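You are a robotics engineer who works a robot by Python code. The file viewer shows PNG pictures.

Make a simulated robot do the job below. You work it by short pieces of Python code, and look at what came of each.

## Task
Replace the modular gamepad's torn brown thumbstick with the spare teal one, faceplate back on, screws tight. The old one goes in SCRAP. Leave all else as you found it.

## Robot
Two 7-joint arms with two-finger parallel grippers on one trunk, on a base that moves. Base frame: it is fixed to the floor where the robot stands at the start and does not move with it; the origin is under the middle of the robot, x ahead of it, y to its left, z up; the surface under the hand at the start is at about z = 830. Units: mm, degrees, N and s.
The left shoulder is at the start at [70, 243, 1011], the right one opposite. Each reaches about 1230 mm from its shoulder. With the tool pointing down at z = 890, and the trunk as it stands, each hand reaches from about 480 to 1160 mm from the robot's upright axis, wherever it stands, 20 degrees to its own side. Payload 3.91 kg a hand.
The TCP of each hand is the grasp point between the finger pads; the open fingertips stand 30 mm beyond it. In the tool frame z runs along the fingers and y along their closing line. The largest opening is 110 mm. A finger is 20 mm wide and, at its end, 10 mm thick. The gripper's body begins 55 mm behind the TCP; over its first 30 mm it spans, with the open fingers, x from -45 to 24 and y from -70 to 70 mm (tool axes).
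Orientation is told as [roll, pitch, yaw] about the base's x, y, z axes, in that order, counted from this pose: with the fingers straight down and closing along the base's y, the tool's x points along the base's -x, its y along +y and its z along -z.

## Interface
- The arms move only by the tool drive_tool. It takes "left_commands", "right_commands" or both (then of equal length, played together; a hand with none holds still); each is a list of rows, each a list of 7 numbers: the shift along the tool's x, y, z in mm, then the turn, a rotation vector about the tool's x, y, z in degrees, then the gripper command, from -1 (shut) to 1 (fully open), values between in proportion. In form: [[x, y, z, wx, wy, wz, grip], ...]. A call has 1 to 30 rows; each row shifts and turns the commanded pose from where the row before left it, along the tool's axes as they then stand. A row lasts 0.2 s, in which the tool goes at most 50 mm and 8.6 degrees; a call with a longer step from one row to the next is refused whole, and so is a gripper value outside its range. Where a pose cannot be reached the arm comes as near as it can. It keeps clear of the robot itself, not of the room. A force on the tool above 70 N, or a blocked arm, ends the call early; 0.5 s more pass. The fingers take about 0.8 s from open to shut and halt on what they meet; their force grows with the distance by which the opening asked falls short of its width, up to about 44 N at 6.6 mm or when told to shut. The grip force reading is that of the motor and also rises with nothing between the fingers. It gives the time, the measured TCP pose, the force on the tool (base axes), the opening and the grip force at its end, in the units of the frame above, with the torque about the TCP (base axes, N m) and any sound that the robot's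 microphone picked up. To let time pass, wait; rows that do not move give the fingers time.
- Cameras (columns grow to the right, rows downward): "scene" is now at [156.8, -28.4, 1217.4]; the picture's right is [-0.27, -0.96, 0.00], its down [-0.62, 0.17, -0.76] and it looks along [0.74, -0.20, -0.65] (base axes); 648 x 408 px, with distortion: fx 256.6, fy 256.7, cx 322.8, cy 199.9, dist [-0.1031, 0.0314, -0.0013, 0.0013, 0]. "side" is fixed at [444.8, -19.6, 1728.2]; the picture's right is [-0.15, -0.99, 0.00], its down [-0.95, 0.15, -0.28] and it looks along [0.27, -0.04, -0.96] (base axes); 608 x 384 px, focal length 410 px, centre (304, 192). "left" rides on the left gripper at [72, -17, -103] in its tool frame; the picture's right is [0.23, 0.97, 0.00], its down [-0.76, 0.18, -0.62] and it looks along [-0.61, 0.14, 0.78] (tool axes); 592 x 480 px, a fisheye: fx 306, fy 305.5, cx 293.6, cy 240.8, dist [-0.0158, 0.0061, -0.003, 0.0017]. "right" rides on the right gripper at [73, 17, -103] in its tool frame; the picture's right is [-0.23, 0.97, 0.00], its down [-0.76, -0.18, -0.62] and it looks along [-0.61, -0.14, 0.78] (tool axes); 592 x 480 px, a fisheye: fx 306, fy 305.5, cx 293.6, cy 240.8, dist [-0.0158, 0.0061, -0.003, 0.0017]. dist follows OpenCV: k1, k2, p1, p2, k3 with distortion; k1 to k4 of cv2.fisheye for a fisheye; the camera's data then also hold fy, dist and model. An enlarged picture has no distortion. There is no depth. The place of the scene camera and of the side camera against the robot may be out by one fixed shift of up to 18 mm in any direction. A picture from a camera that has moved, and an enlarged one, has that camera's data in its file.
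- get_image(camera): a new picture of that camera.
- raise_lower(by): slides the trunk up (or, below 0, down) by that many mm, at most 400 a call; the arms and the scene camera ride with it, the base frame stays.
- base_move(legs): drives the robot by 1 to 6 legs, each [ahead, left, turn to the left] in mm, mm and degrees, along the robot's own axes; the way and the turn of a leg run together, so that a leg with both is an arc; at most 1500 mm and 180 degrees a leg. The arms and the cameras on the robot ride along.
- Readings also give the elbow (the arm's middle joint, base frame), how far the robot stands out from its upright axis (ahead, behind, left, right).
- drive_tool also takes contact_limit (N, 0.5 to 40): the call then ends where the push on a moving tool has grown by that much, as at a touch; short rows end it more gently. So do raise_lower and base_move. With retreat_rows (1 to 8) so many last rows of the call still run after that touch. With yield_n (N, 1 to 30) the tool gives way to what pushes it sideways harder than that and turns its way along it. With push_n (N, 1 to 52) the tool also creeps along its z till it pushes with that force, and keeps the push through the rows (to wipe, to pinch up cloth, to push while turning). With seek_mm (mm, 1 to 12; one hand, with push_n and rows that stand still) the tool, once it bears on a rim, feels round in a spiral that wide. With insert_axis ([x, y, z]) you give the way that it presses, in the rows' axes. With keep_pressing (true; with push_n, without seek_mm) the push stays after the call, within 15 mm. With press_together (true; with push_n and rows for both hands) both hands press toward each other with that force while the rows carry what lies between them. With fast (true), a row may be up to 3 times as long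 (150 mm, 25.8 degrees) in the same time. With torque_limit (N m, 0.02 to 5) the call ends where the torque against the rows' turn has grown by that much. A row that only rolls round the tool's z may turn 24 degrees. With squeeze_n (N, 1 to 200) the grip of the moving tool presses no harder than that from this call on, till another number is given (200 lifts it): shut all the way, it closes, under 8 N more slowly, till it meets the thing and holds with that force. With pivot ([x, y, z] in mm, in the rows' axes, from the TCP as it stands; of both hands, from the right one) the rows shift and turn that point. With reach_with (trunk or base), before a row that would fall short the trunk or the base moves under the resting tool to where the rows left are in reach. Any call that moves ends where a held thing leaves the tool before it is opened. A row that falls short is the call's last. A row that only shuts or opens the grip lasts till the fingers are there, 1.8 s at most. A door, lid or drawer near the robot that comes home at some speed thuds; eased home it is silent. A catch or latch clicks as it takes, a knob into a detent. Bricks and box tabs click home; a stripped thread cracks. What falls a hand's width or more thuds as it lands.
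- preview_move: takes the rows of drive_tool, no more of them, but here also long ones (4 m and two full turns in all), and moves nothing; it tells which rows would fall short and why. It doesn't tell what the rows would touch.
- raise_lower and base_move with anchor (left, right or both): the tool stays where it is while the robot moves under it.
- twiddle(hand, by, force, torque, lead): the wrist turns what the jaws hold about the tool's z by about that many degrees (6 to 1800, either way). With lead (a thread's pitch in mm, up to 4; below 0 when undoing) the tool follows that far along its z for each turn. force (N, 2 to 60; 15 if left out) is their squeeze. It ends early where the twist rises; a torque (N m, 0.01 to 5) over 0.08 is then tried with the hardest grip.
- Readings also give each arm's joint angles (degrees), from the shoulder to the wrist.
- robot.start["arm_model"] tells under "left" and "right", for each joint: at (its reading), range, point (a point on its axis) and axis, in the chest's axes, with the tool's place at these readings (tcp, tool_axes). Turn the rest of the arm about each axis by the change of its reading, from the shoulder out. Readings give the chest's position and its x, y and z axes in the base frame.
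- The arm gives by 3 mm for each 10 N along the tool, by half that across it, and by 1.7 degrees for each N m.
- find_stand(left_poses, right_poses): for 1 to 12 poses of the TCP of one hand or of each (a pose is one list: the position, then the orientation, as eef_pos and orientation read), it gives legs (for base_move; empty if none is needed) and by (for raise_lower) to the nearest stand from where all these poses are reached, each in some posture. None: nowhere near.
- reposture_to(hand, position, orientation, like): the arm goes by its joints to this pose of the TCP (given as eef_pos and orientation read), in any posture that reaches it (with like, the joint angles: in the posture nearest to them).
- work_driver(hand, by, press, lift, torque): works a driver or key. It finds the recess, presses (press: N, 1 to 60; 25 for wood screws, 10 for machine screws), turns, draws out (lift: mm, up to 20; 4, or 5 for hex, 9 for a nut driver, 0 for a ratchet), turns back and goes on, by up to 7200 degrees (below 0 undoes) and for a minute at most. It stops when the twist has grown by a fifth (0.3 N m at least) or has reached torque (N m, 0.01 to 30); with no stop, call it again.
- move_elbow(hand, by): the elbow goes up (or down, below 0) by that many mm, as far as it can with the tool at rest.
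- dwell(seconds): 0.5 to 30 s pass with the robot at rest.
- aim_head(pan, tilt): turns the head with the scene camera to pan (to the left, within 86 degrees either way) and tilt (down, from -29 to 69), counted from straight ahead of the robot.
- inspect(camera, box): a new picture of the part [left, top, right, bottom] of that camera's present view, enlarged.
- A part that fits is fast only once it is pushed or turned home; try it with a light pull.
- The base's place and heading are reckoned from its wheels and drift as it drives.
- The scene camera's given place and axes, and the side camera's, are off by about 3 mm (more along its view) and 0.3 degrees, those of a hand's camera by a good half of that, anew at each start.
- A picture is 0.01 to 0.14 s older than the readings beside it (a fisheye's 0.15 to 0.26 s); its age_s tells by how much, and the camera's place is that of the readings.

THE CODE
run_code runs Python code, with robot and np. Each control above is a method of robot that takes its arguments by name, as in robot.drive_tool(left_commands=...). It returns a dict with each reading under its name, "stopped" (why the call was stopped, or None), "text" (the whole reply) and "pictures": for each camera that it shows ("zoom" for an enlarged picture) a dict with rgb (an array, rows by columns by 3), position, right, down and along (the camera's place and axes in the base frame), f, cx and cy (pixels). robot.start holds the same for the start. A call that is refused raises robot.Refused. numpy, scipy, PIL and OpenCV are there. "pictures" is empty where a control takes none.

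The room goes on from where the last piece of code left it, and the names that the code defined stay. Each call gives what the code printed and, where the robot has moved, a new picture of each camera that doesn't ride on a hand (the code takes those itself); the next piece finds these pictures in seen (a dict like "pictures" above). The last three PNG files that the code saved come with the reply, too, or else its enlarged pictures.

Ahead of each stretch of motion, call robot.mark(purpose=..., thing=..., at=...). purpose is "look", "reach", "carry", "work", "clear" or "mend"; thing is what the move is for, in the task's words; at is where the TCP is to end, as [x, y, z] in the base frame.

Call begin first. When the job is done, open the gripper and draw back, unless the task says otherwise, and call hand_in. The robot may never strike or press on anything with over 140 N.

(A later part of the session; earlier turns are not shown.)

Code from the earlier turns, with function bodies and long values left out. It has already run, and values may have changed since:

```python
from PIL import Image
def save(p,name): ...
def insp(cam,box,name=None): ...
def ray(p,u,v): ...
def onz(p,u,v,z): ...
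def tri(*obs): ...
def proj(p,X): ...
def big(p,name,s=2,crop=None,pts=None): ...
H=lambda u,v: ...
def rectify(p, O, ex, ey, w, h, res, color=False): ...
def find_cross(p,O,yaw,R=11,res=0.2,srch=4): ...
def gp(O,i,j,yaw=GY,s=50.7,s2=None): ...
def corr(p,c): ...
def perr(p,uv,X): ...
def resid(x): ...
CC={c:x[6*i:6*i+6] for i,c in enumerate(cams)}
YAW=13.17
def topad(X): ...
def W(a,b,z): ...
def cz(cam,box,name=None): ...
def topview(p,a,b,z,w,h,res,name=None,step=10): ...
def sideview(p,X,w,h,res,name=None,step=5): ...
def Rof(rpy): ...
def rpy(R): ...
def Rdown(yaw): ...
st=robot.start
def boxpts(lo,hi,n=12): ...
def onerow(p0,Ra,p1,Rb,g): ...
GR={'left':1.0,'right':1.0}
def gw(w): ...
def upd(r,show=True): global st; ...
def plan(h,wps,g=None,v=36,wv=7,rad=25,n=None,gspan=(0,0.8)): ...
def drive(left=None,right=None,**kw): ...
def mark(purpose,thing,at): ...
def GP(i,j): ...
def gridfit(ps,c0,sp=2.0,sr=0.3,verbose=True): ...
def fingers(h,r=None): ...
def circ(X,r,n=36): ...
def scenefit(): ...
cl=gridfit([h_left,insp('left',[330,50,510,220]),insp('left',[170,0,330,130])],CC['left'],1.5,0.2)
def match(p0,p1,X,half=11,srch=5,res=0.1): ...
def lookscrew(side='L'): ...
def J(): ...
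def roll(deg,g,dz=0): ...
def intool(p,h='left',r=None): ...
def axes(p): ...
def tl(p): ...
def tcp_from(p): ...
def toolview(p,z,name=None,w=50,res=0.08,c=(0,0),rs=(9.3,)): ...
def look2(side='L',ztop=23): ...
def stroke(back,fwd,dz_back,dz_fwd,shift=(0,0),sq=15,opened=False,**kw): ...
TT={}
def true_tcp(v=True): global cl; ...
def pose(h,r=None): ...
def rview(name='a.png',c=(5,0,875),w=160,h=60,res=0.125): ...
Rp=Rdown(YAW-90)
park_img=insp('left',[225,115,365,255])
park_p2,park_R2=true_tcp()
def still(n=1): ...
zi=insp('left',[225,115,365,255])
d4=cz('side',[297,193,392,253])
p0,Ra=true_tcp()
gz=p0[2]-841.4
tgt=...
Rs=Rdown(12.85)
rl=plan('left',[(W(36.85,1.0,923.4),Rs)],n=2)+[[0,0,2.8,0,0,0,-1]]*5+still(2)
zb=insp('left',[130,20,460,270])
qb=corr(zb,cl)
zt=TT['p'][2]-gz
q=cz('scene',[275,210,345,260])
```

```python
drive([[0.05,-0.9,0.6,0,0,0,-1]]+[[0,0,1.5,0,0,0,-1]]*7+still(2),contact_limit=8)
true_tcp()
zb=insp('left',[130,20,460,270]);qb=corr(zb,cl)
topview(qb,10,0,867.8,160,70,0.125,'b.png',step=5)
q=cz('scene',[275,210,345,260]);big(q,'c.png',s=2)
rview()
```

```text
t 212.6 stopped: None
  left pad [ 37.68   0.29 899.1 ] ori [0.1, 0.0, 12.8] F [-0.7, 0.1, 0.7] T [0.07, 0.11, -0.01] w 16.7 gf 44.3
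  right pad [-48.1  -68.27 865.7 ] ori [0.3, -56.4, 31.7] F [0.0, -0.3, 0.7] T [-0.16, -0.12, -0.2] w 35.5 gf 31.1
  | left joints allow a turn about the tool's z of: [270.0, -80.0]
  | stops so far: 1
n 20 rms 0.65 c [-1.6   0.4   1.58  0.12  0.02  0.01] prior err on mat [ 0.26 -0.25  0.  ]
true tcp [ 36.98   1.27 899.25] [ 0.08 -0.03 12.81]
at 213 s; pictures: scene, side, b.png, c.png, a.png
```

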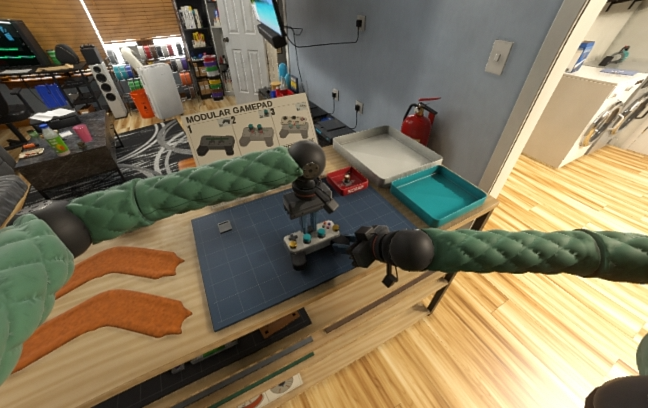

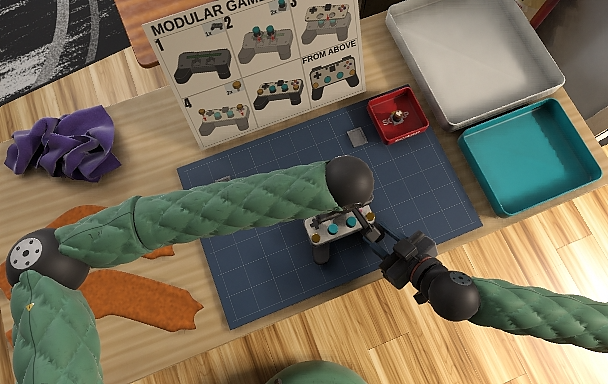

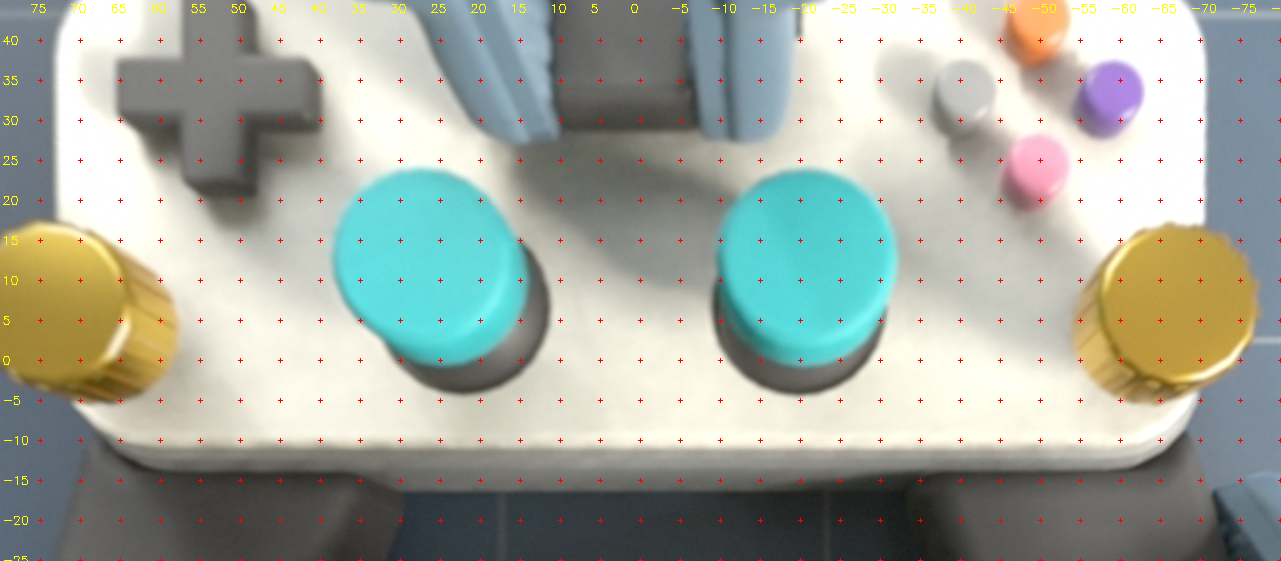

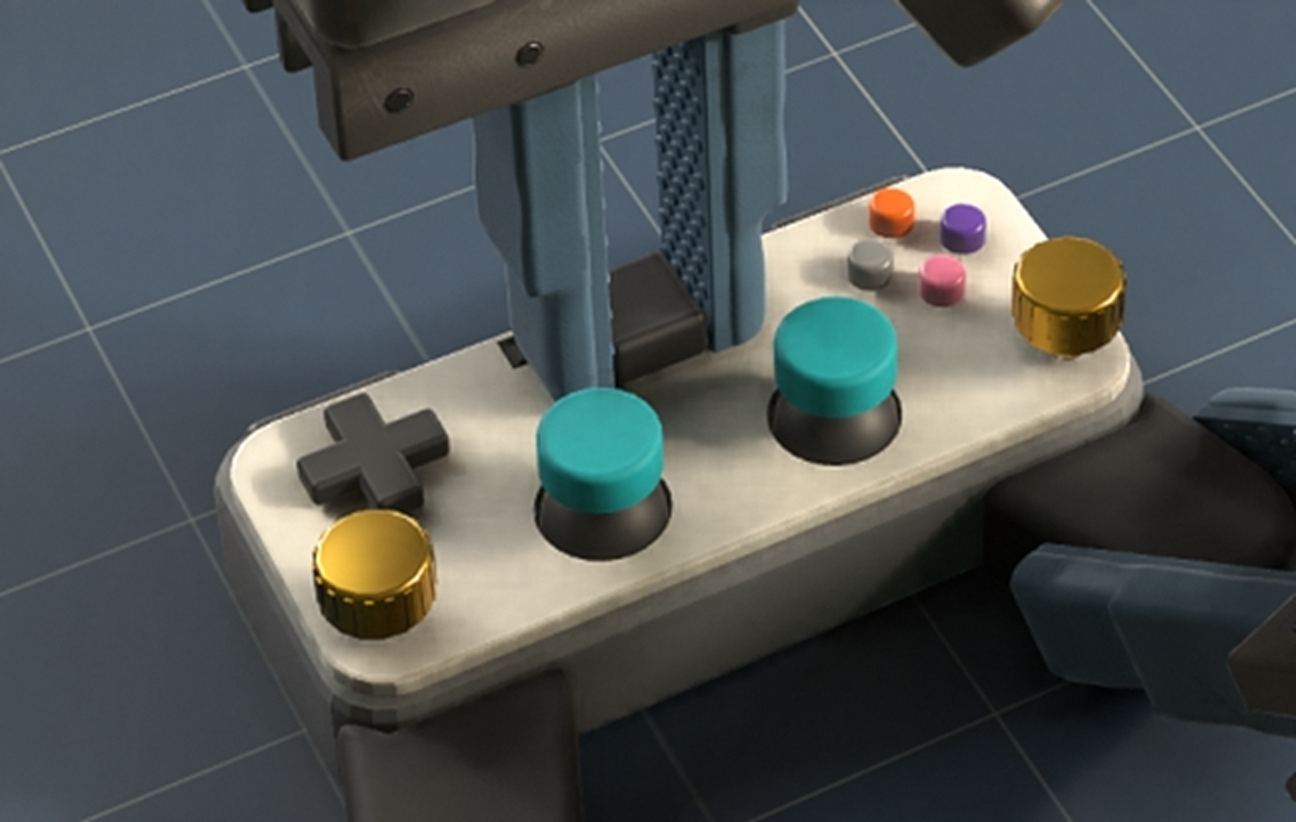

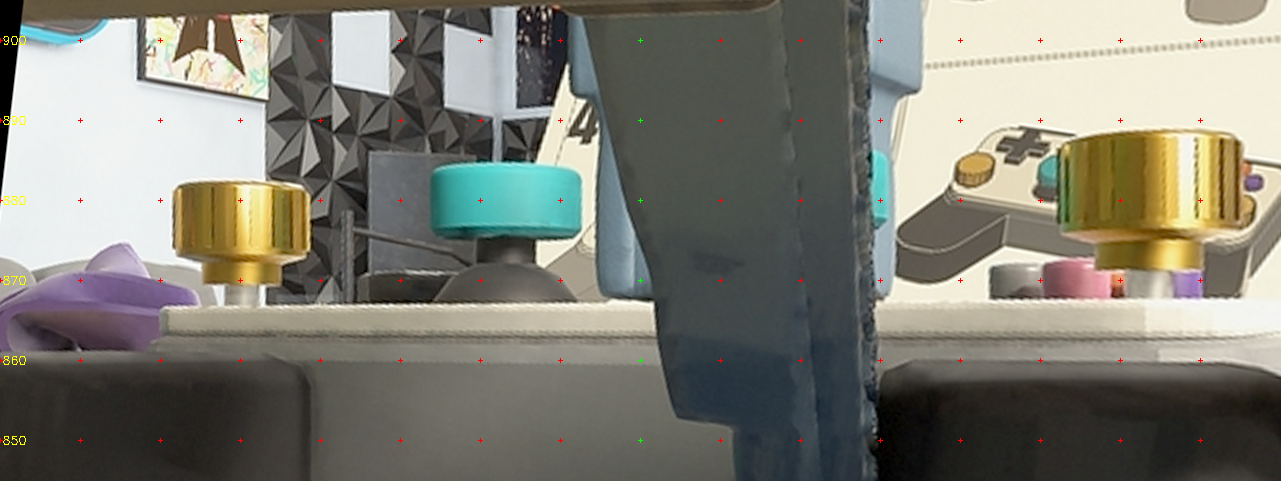

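```python
mark('work','faceplate',W(37,1.2,899))
drive([[0,0,1.5,0,0,0,-1]]*3)
mark('clear','faceplate',W(37,1.2,929))
drive([[0,0,-2.6,0,0,0,-1]]*2+[[0,0,0,0,0,0,gw(28)]])
p0,Ra=true_tcp()
tgt=W(1.4,-61.1,908.5)
mark('reach','right screw',tgt)
drive(plan('left',[(W(37,1.2,930),Rdown(YAW+3)),(W(1.4,-61.1,930),Rdown(48)),(tgt,Rdown(52))],v=16,rad=8)+still(2));J()
true_tcp();look2('R',TT['p'][2]-884)
```

```text
t 213.5 stopped: None
  left pad [ 37.83   0.05 898.6 ] ori [0.2, 0.6, 12.8] F [0.6, 0.4, 10.5] T [0.02, 0.4, 0.08] w 16.7 gf 43.8
  right pad [-48.12 -68.36 865.7 ] ori [0.3, -56.4, 31.7] F [-0.1, -0.3, 2.4] T [-0.19, -0.17, -0.21] w 35.5 gf 30.8
  | left joints allow a turn about the tool's z of: [270.0, -80.0]
  | stops so far: 1
t 214.9 stopped: None
  left pad [ 36.14   0.76 897.6 ] ori [-0.2, 0.1, 12.8] F [0.7, 0.3, 0.0] T [0.01, 0.0, 0.0] w 27.6 gf 0.0
  right pad [-48.12 -68.36 865.7 ] ori [0.3, -56.4, 31.7] F [-0.5, 0.2, 1.3] T [-0.12, -0.12, -0.02] w 35.5 gf 31.5
  | left joints allow a turn about the tool's z of: [270.0, -80.0]
  | stops so far: 1
n 24 rms 0.77 c [-1.22  0.53  1.81  0.06 -0.07 -0.04] prior err on mat [-0.57 -0.13  0.  ]
true tcp [ 36.26   1.3  898.94] [-0.12 -0.05 12.79]
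t 217.5 stopped: None
  left pad [  2.52 -63.06 907.9 ] ori [0.0, 0.0, 52.0] F [0.4, -0.2, 0.0] T [-0.01, 0.02, -0.02] w 27.6 gf 0.0
  right pad [-48.12 -68.36 865.8 ] ori [0.1, -56.2, 31.5] F [-0.2, 1.7, 1.0] T [-0.22, -0.04, 0.04] w 35.5 gf 31.4
  | left joints allow a turn about the tool's z of: [310.0, -30.0]
  | stops so far: 1
  J [75.0, 11.4, -82.3, 105.0, 76.5, -98.0, 143.6] elbow [590.3, 314.8, 1042.3] Relbow [226.6, -739.4, 1022.2] chest [10.3, -4.6, 1175.4]
n 21 rms 0.63 c [-2.04  0.61  0.42 -0.04 -0.03  0.11] prior err on mat [ 1.02 -0.95  0.  ]
true tcp [  1.3  -60.74 908.25] [-0.09 -0.05 52.1 ]
at 217 s; pictures: scene, side, a.png
```

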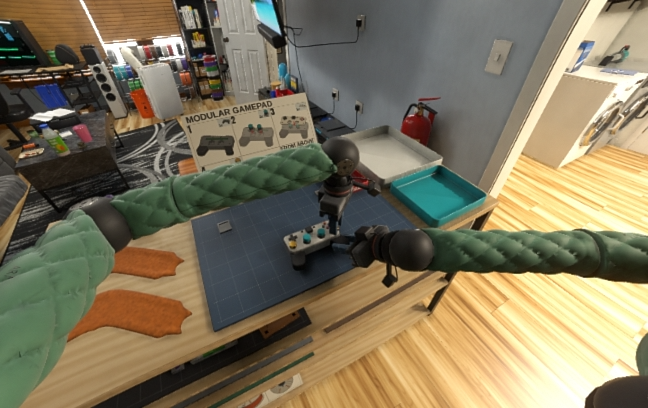

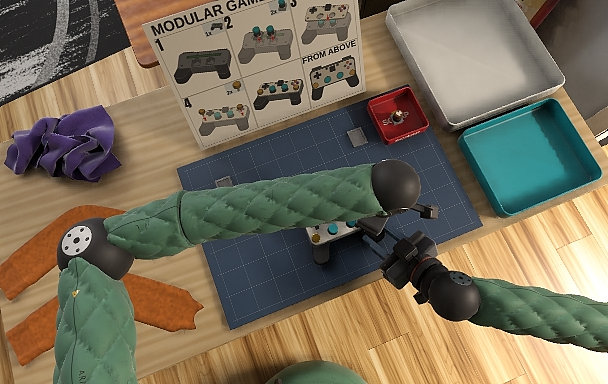

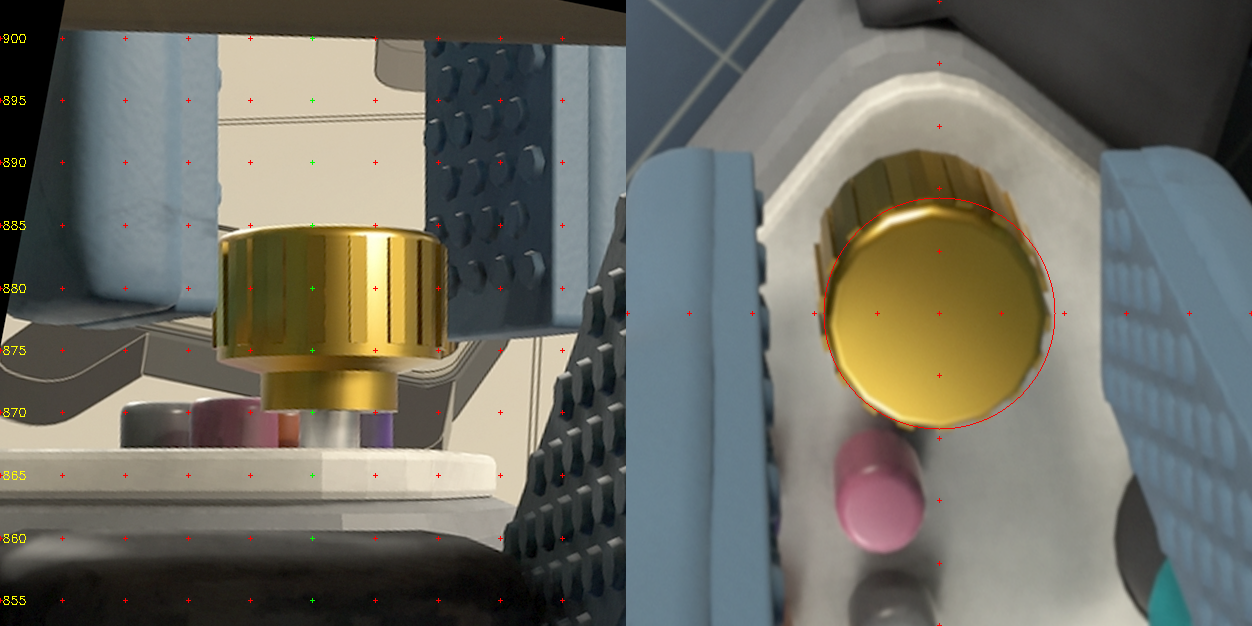

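```python
mark('work','right screw',W(1.4,-61.1,904))
r=stroke(0,288,0.5,1.2,shift=(0,-0.3),opened=True,torque_limit=0.15)
if not r['stopped']: r=stroke(-288,288,-0.4,0.64,torque_limit=0.15)
look2('R',23.5)
```

```text
gripped 16.9 [-0.2, 3.2, 1.2] 143.6 [589.6, 312.8, 1043.0]
t 222.7 stopped: None
  left pad [  1.79 -63.1  907.3 ] ori [-0.2, -0.4, 123.7] F [-0.8, 2.2, 2.7] T [0.04, -0.08, -0.01] w 16.9 gf 12.3
  right pad [-48.12 -68.36 865.7 ] ori [0.1, -56.1, 31.5] F [-0.7, -1.2, 1.0] T [-0.2, -0.09, -0.05] w 35.5 gf 31.5
  | left joints allow a turn about the tool's z of: [20.0, -320.0]
  | stops so far: 1
  J [86.8, 11.7, -94.6, 104.8, 85.2, -85.9, -142.8] elbow [606.4, 318.2, 1140.4] Relbow [226.6, -739.4, 1022.2] chest [10.1, -4.4, 1175.0]
gripped 16.9 [-2.1, 3.3, -0.4] 143.4 [588.7, 310.2, 1040.2]
t 231.9 stopped: None
  left pad [  2.11 -63.48 905.7 ] ori [0.0, 0.0, 123.7] F [-0.3, -0.9, 1.0] T [0.05, 0.0, 0.0] w 16.9 gf 12.8
  right pad [-47.99 -68.7  865.7 ] ori [0.2, -56.2, 31.4] F [0.1, -0.9, 1.5] T [-0.15, -0.09, -0.17] w 35.5 gf 31.0
  | left joints allow a turn about the tool's z of: [20.0, -320.0]
  | stops so far: 1
  J [86.8, 11.8, -94.7, 105.0, 85.1, -85.5, -142.6] elbow [606.5, 315.9, 1146.3] Relbow [225.2, -737.9, 1026.1] chest [10.4, -4.9, 1175.6]
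at 232 s; pictures: scene, side, a.png
```

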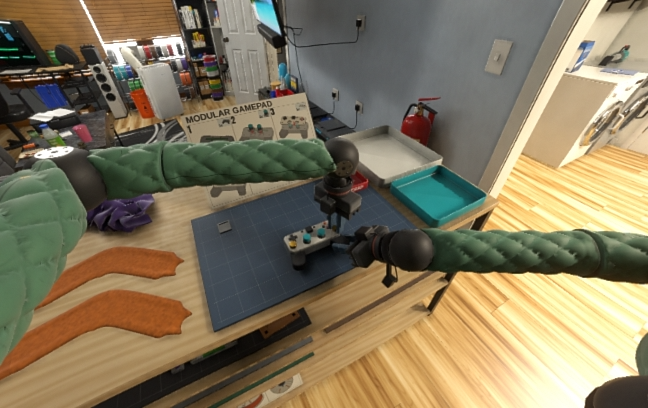

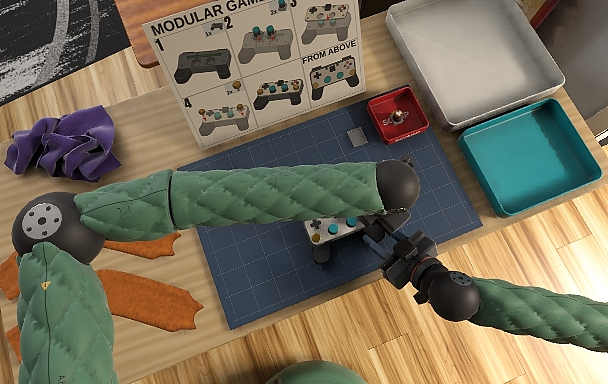

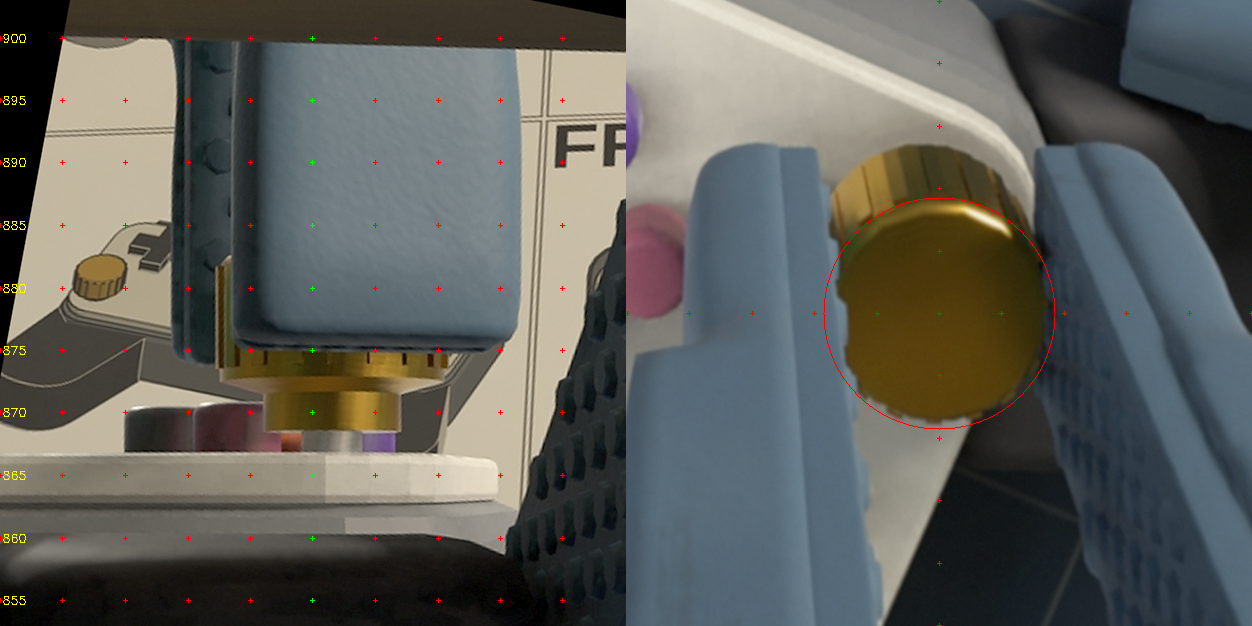

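```python
def regrip(back,dz=0,sq=15):
    g=gw(26);rows=[[0,0,0,0,0,0,g]]+roll(back,g,dz)+[[0,0,0,0,0,0,-1]]
    r=robot.drive_tool(left_commands=rows,squeeze_n=sq);upd(r,r['stopped'] is not None);GR['left']=-1
    print('gripped',r['left_grip_width'],r['left_wrist_force'],r['left_joint angles'][6],r['left_elbow']);return r
def laststroke(tq):
    ang=[8,16,22,22,22,22,20,16,12,8]+[6]*20
    return drive([[0,0,a*0.8/360,0,0,a,-1] for a in ang],torque_limit=tq)
for i in range(2):
    r=stroke(-288,288,0,0.62,torque_limit=0.15)
    if r['stopped']: break
if not r['stopped']:
    r=regrip(-288,0,sq=22)
    if not r['stopped']: laststroke(0.15);J()
look2('R',23)
```

```text
gripped 17.0 [-0.8, 2.6, 0.2] 143.5 [591.2, 313.8, 1044.3]
t 240.6 stopped: None
  left pad [  2.17 -63.7  905.6 ] ori [0.2, -0.2, 123.7] F [-0.4, 2.5, 0.4] T [0.1, -0.06, 0.03] w 17.0 gf 11.8
  right pad [-48.09 -68.68 865.7 ] ori [0.2, -56.3, 31.5] F [0.2, -2.5, -0.7] T [-0.13, -0.11, 0.0] w 35.5 gf 31.7
  | left joints allow a turn about the tool's z of: [20.0, -320.0]
  | stops so far: 1
  J [86.3, 11.8, -94.3, 104.8, 85.0, -85.9, -142.9] elbow [608.1, 317.4, 1140.8] Relbow [225.5, -737.6, 1024.9] chest [9.8, -4.9, 1175.5]
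gripped 17.0 [-0.4, -2.5, 0.4] 143.7 [593.0, 319.1, 1045.1]
t 249.2 stopped: None
  left pad [  2.23 -63.4  905.7 ] ori [0.1, -0.3, 123.8] F [-1.4, 0.1, -0.5] T [0.05, -0.05, 0.0] w 16.9 gf 12.3
  right pad [-47.97 -68.6  865.7 ] ori [0.1, -56.3, 31.4] F [1.6, -1.1, 1.7] T [0.2, -0.04, 0.01] w 35.5 gf 31.8
  | left joints allow a turn about the tool's z of: [20.0, -320.0]
  | stops so far: 1
  J [86.9, 11.8, -94.7, 104.9, 85.4, -85.5, -142.7] elbow [605.8, 319.3, 1140.8] Relbow [227.5, -737.6, 1019.9] chest [8.3, -4.4, 1175.4]
gripped 16.6 [-1.0, -0.3, 2.0] 143.6 [594.3, 315.9, 1049.1]
t 260.5 stopped: None
  left pad [  2.55 -63.79 906.1 ] ori [0.0, -0.2, 124.0] F [2.0, -0.5, 0.2] T [-0.03, -0.04, 0.03] w 16.6 gf 19.2
  right pad [-48.22 -68.34 865.7 ] ori [0.1, -56.4, 31.4] F [-2.2, -1.2, 0.4] T [-0.27, -0.17, -0.17] w 35.5 gf 31.2
  | left joints allow a turn about the tool's z of: [20.0, -320.0]
  | stops so far: 1
  J [86.7, 11.7, -94.5, 105.0, 85.0, -85.9, -142.5] elbow [608.7, 312.1, 1139.4] Relbow [227.5, -737.6, 1019.9] chest [8.7, -4.3, 1176.0]
at 260 s; pictures: scene, side, a.png
```

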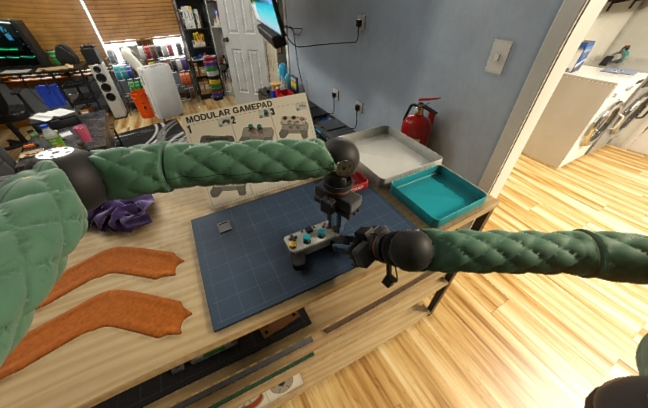

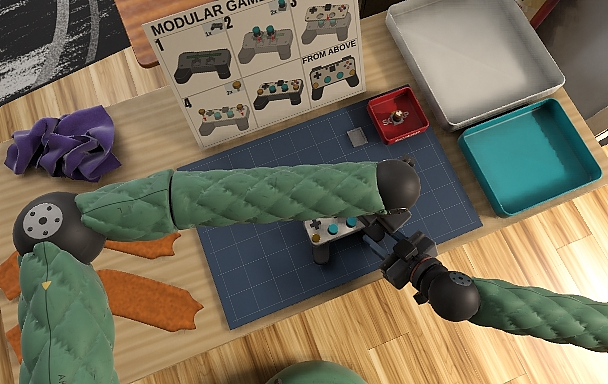

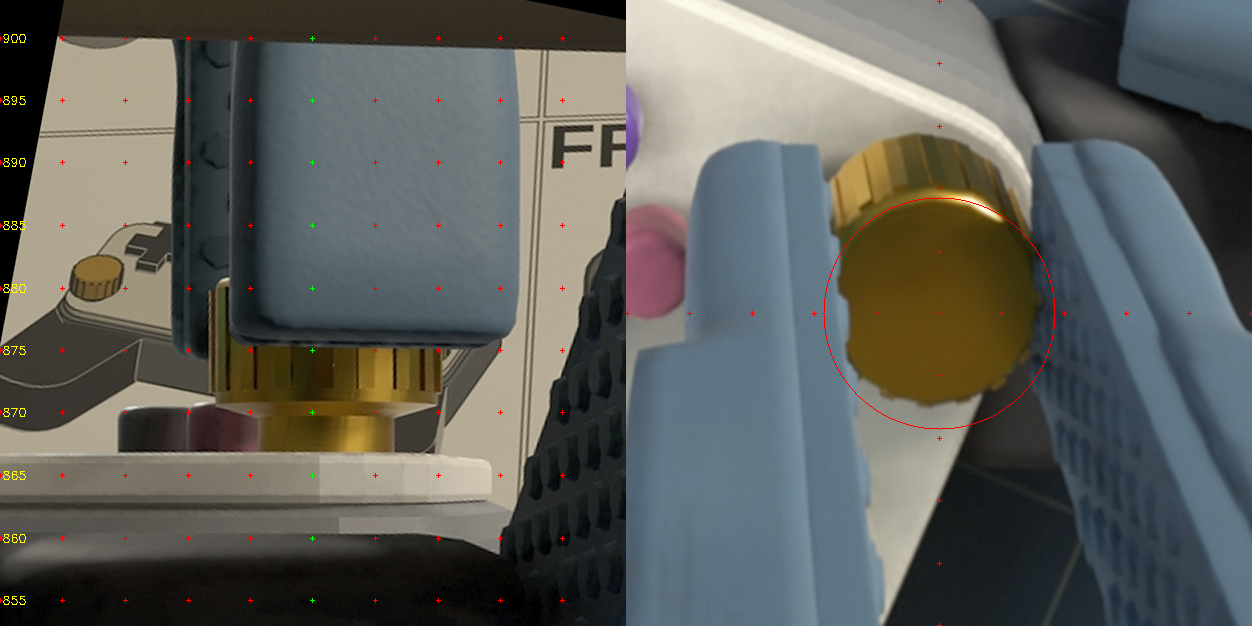

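```python
r=regrip(-150,1.6,sq=35)
A_=toolview(insp('left',[245,135,345,235]),23,w=30,res=0.05)
if not r['stopped']:
    drive([[0,0,0,0,0,5,-1]]*28,torque_limit=0.15);J()
B_=toolview(insp('left',[245,135,345,235]),23,w=30,res=0.05)
Image.fromarray(np.hstack([A_,B_])).save('b.png')
look2('R',23)
```

```text
gripped 16.5 [-1.8, -1.7, 1.6] 6.9 [602.6, 318.5, 1106.1]
t 266.6 stopped: stopped in row 6 (left hand): the torque grew by the amount asked; the commanded pose is now the measured one
  left pad [  2.39 -62.72 904.8 ] ori [-0.2, -0.1, -113.5] F [-0.3, -1.0, 0.5] T [0.03, -0.01, -0.08] w 16.5 gf 33.3
  right pad [-47.9  -68.31 865.7 ] ori [0.2, -56.3, 31.4] F [0.4, -0.5, 1.8] T [-0.12, -0.01, 0.08] w 35.5 gf 31.2
  | left joints allow a turn about the tool's z of: [150.0, -200.0]
  | stops so far: 1
  | stopped in row 6 (left hand): the torque grew by the amount asked; the commanded pose is now the measured one
  J [83.2, 12.0, -91.1, 104.9, 82.7, -89.1, -20.5] elbow [601.9, 317.7, 1112.4] Relbow [225.0, -739.2, 1020.2] chest [8.0, -4.3, 1175.4]
at 267 s; pictures: scene, side, b.png, a.png
```

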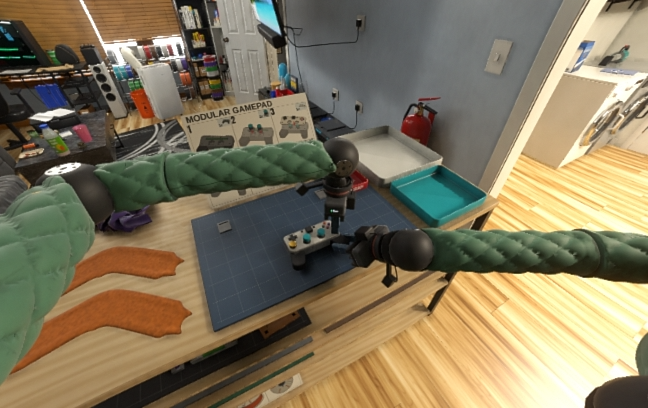

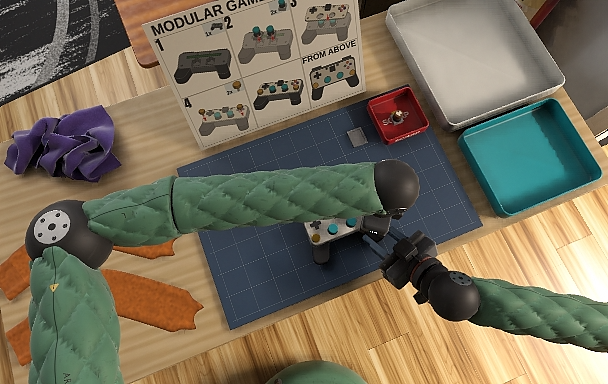

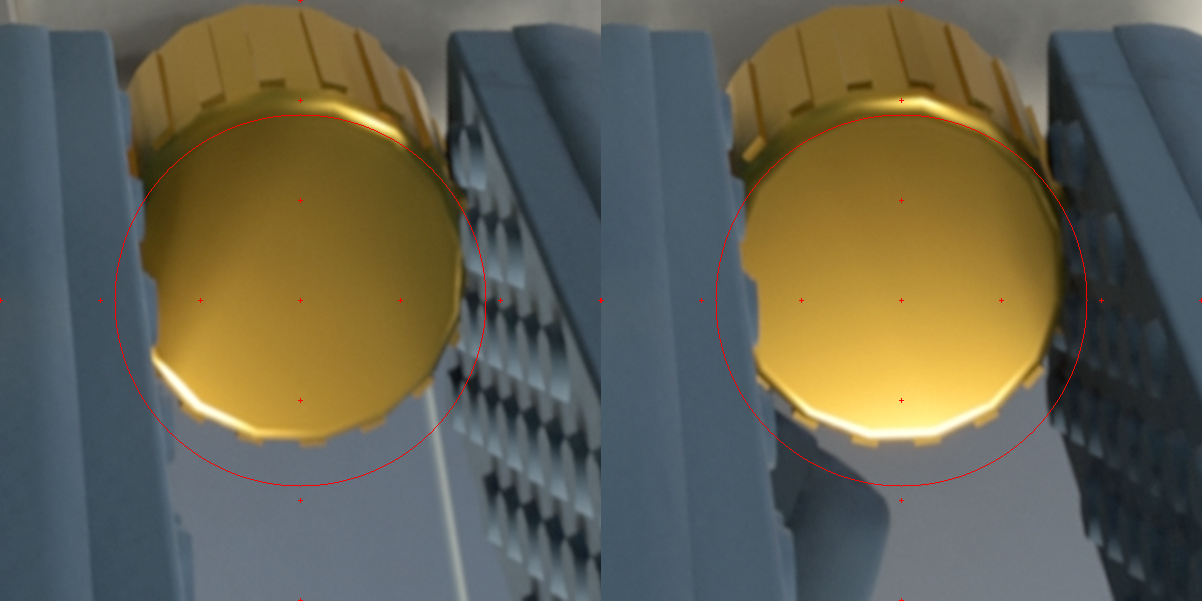

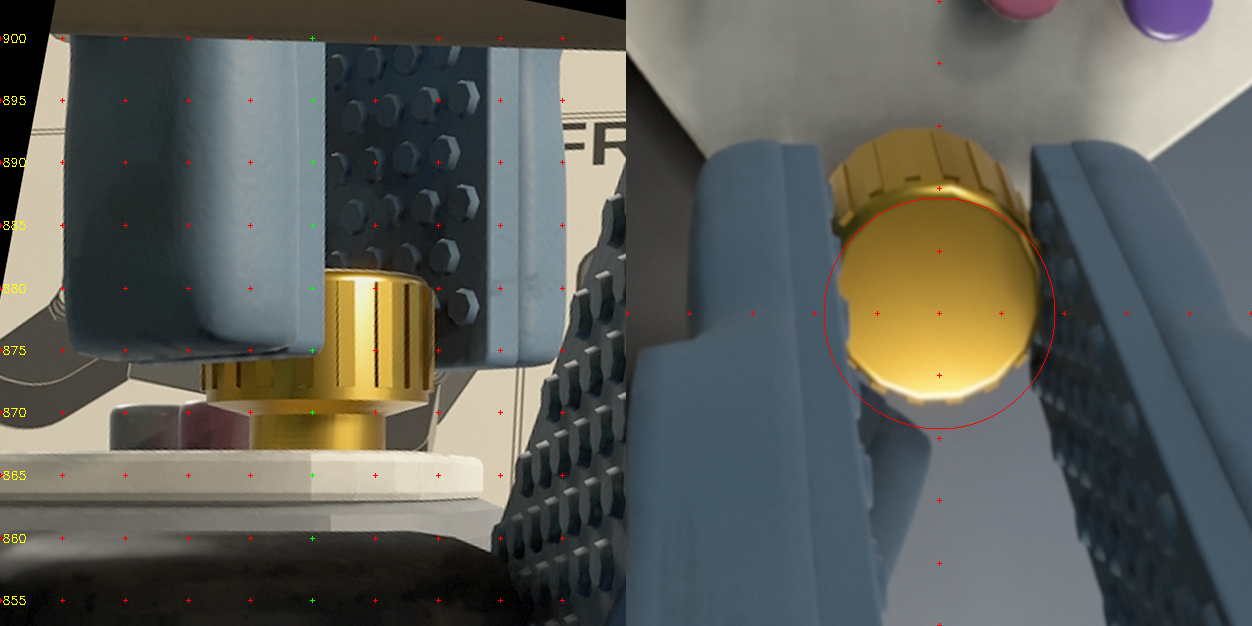

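```python
A_=B_
drive([[0,0,0,0,0,2,-1]]*5+still(2),torque_limit=0.6);print(st.get('left_mean force'))
B_=toolview(insp('left',[245,135,345,235]),23,w=30,res=0.05)
Image.fromarray(np.hstack([A_,B_])).save('b.png')
look2('R',23)
```

```text
t 268.1 stopped: None
  left pad [  2.54 -62.55 904.8 ] ori [-0.3, -0.1, -123.1] F [-1.7, -1.1, 0.0] T [-0.07, 0.02, 0.14] w 16.5 gf 33.7
  right pad [-47.88 -68.21 865.7 ] ori [0.2, -56.3, 31.3] F [-1.5, -0.3, 1.6] T [-0.07, -0.07, -0.04] w 35.5 gf 31.3
  | left joints allow a turn about the tool's z of: [140.0, -210.0]
  | stops so far: 1
[-1.16, -0.3, -0.21]
at 268 s; pictures: scene, side, b.png, a.png
```

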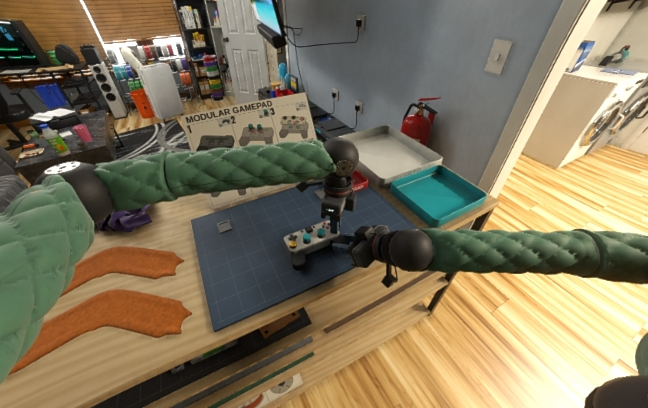

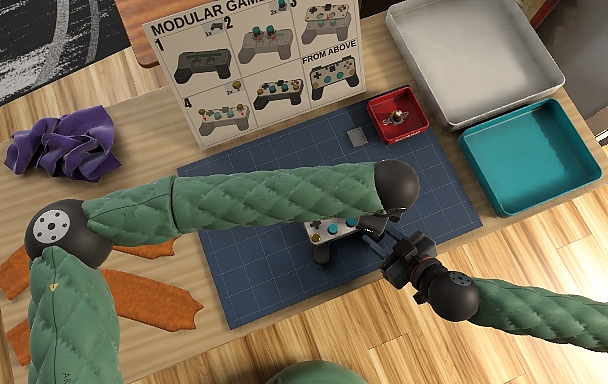

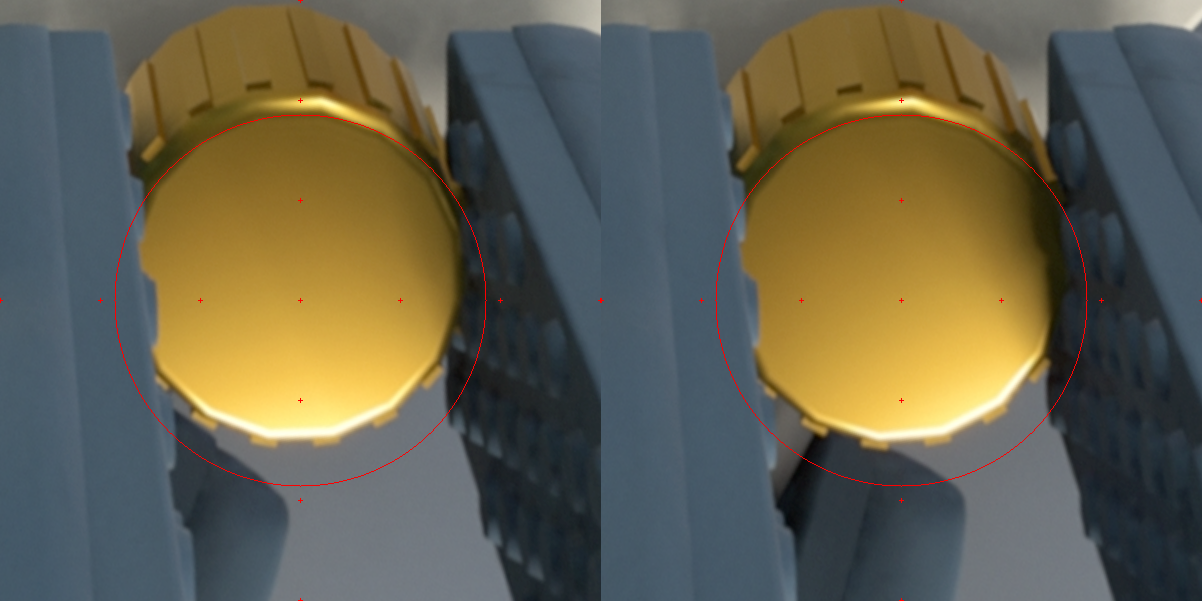

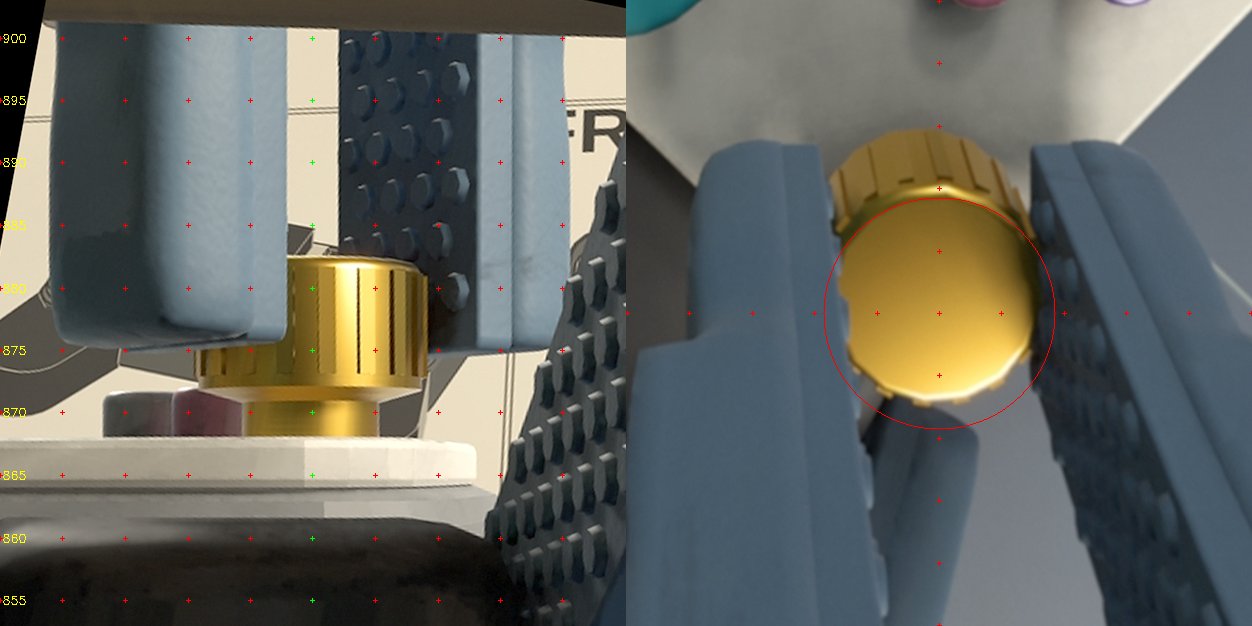

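```python
A_=B_
drive([[0,0,0,0,0,2.5,-1]]*6,torque_limit=0.2)
B_=toolview(insp('left',[245,135,345,235]),23,w=30,res=0.05)
Image.fromarray(np.hstack([A_,B_])).save('b.png')
look2('R',23)
```

```text
t 270.0 stopped: None
  left pad [  2.69 -62.79 904.8 ] ori [-0.2, -0.1, -138.1] F [-0.8, 3.5, -0.5] T [0.02, -0.05, 0.13] w 16.5 gf 33.5
  right pad [-47.73 -68.45 865.7 ] ori [0.2, -56.3, 31.3] F [-0.8, -1.6, 1.9] T [-0.06, -0.01, -0.06] w 35.5 gf 31.3
  | left joints allow a turn about the tool's z of: [120.0, -220.0]
  | stops so far: 1
at 270 s; pictures: scene, side, b.png, a.png
```

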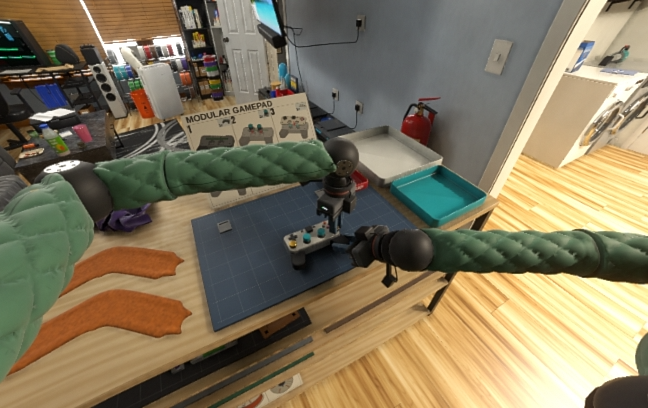

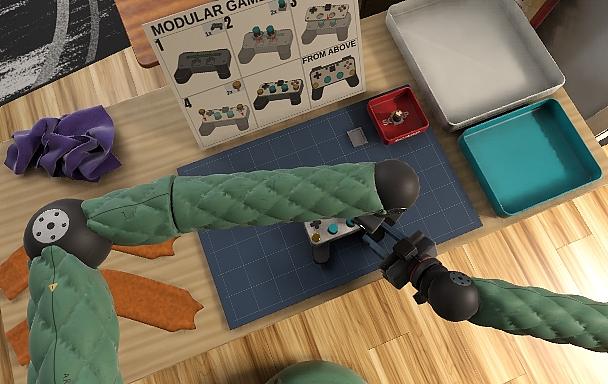

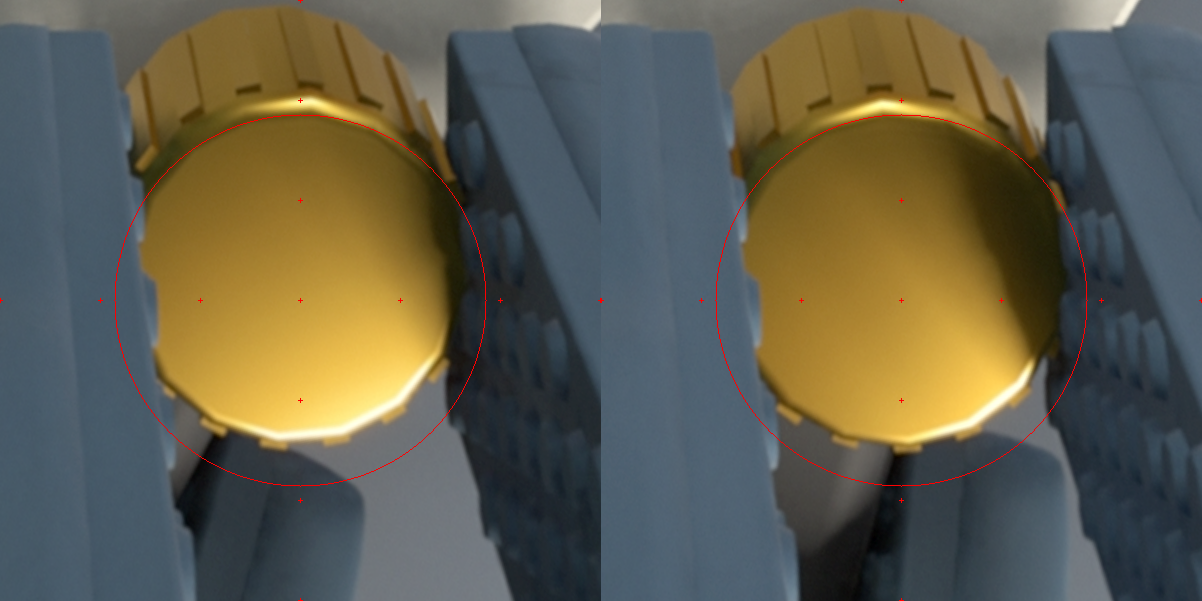

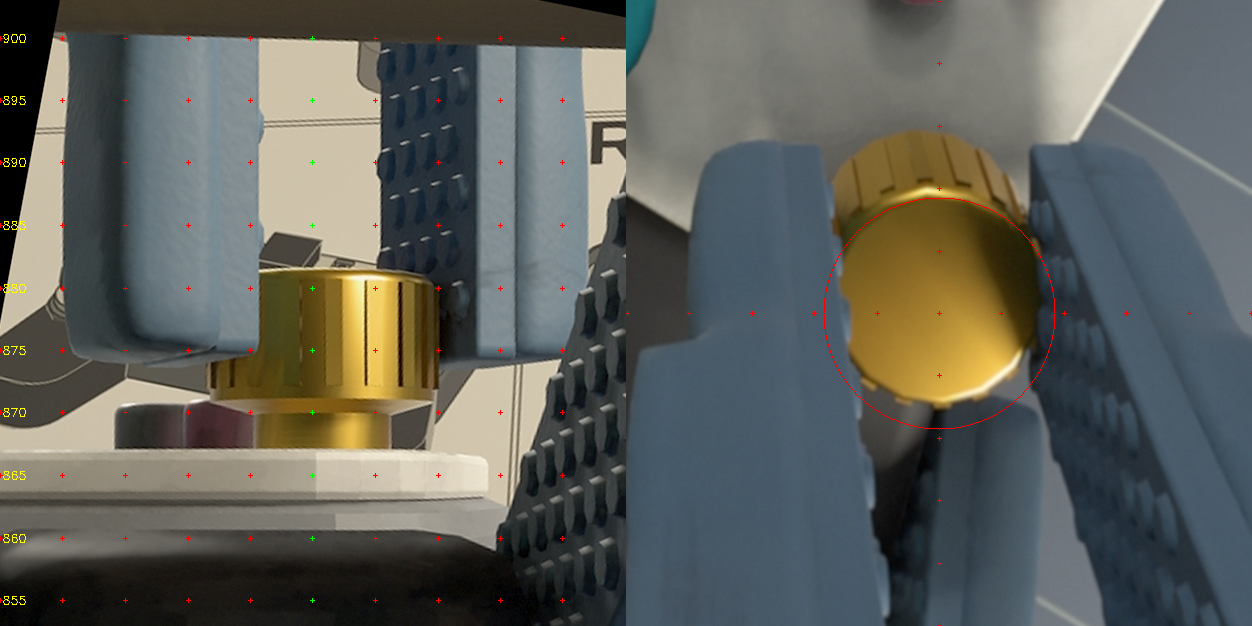

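```python
def headside(side):
    box=[425,180,475,230] if side=='L' else [258,212,318,272]
    qr=corr(insp('right',box),CC['right']);return sideview(qr,W(1.5,62.7 if side=='L' else -61.5,875),30,24,0.05)
A_=headside('R')
drive(still(1)+[[0,0,0,0,0,3,-1]]*4+still(2),torque_limit=0.5,squeeze_n=200)
B_=headside('R')
Image.fromarray(np.hstack([A_,B_])).save('b.png')
```

```text
t 271.4 stopped: None
  left pad [  2.75 -62.5  904.9 ] ori [0.0, -0.1, -150.1] F [1.9, -0.9, -0.1] T [-0.08, -0.09, 0.14] w 15.9 gf 32.2
  right pad [-47.9  -68.31 865.7 ] ori [0.2, -56.3, 31.3] F [-1.2, -0.8, 1.5] T [-0.03, -0.07, -0.23] w 35.5 gf 31.5
  | left joints allow a turn about the tool's z of: [110.0, -240.0]
  | stops so far: 1
at 271 s; pictures: scene, side, b.png
```

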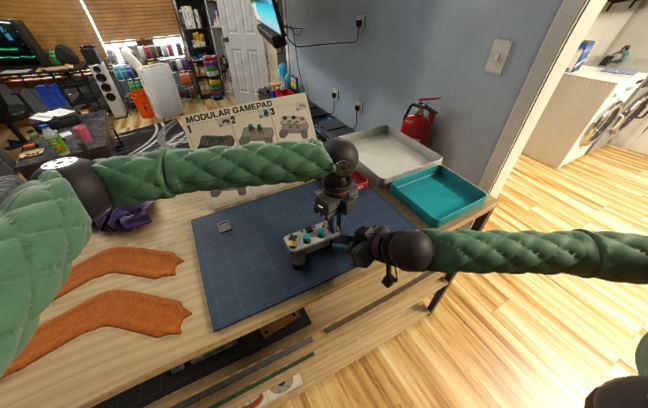

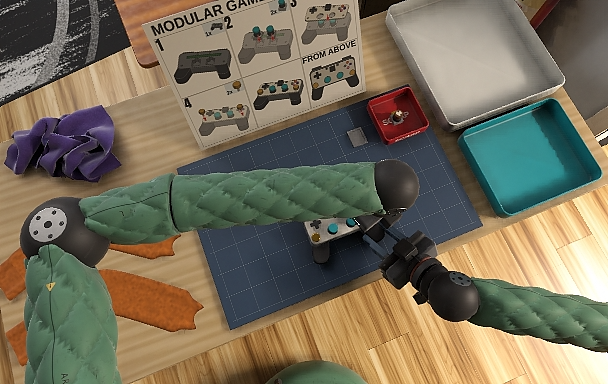

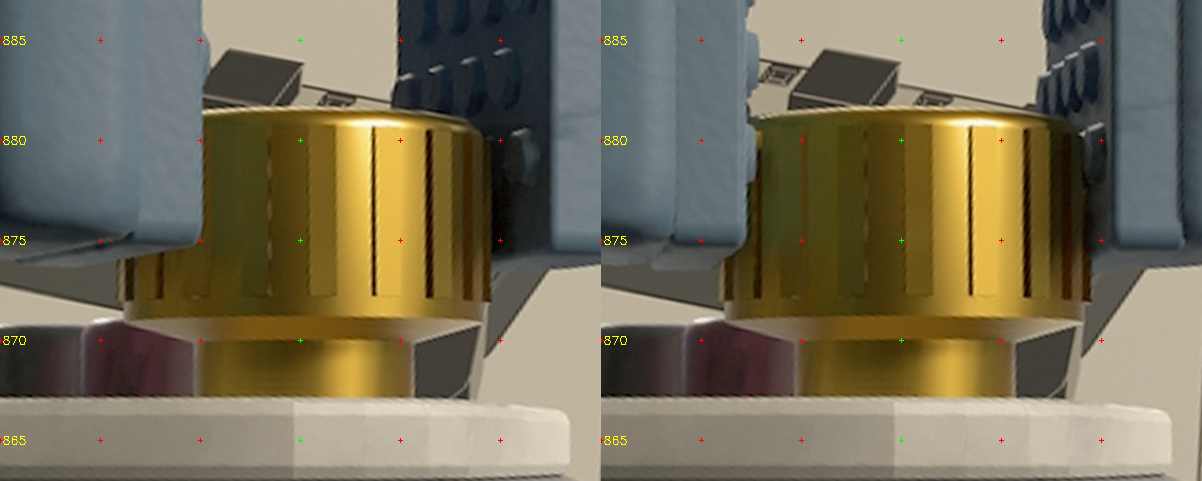

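```python
mark('clear','right screw',W(1.8,-61,931))
drive([[0,0,0,0,0,0,gw(28)]])
true_tcp()
tgt=W(1.6,62.7,909)
mark('reach','left screw',tgt)
wps=[(W(1.6,-61,932),Rdown(-140)),(W(1.6,0,937),Rdown(-50)),(W(1.6,62.7,933),Rdown(42)),(tgt,Rdown(52))]
drive(plan('left',wps,n=16,v=12,wv=20,rad=8)+still(2),fast=True);J()
true_tcp();look2('L',TT['p'][2]-884)
```

```text
t 272.0 stopped: None
  left pad [  2.41 -63.55 905.8 ] ori [-0.1, -0.3, -150.5] F [0.1, -0.3, -0.4] T [0.05, 0.05, -0.02] w 28.2 gf 0.1
  right pad [-47.81 -68.33 865.7 ] ori [0.2, -56.3, 31.3] F [-0.1, 0.6, 0.5] T [0.08, -0.07, -0.1] w 35.5 gf 31.4
  | left joints allow a turn about the tool's z of: [110.0, -240.0]
  | stops so far: 1
n 21 rms 0.72 c [-0.66  0.9   0.72  0.    0.02  0.16] prior err on mat [-0.17 -0.77  0.  ]
true tcp [  2.06 -61.72 905.47] [  -0.19   -0.32 -150.49]
t 275.8 stopped: None
  left pad [  1.26  61.91 908.6 ] ori [-0.3, -0.2, 52.1] F [0.6, -0.3, -0.7] T [0.02, 0.01, -0.01] w 28.2 gf 0.1
  right pad [-48.1  -68.27 865.7 ] ori [0.2, -56.3, 31.4] F [-1.1, -0.1, 0.2] T [-0.19, -0.05, -0.06] w 35.5 gf 30.9
  | left joints allow a turn about the tool's z of: [310.0, -30.0]
  | stops so far: 1
  J [76.8, 24.8, -84.5, 118.0, 78.5, -95.4, 144.1] elbow [564.7, 436.8, 1061.9] Relbow [225.9, -739.3, 1020.1] chest [7.8, -3.6, 1174.3]
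n 21 rms 1.03 c [-0.6  -0.15  0.86  0.02 -0.08 -0.08] prior err on mat [-0.97  0.43  0.  ]
true tcp [  0.56  62.97 909.19] [-0.39 -0.27 52.03]
at 276 s; pictures: scene, side, a.png
```

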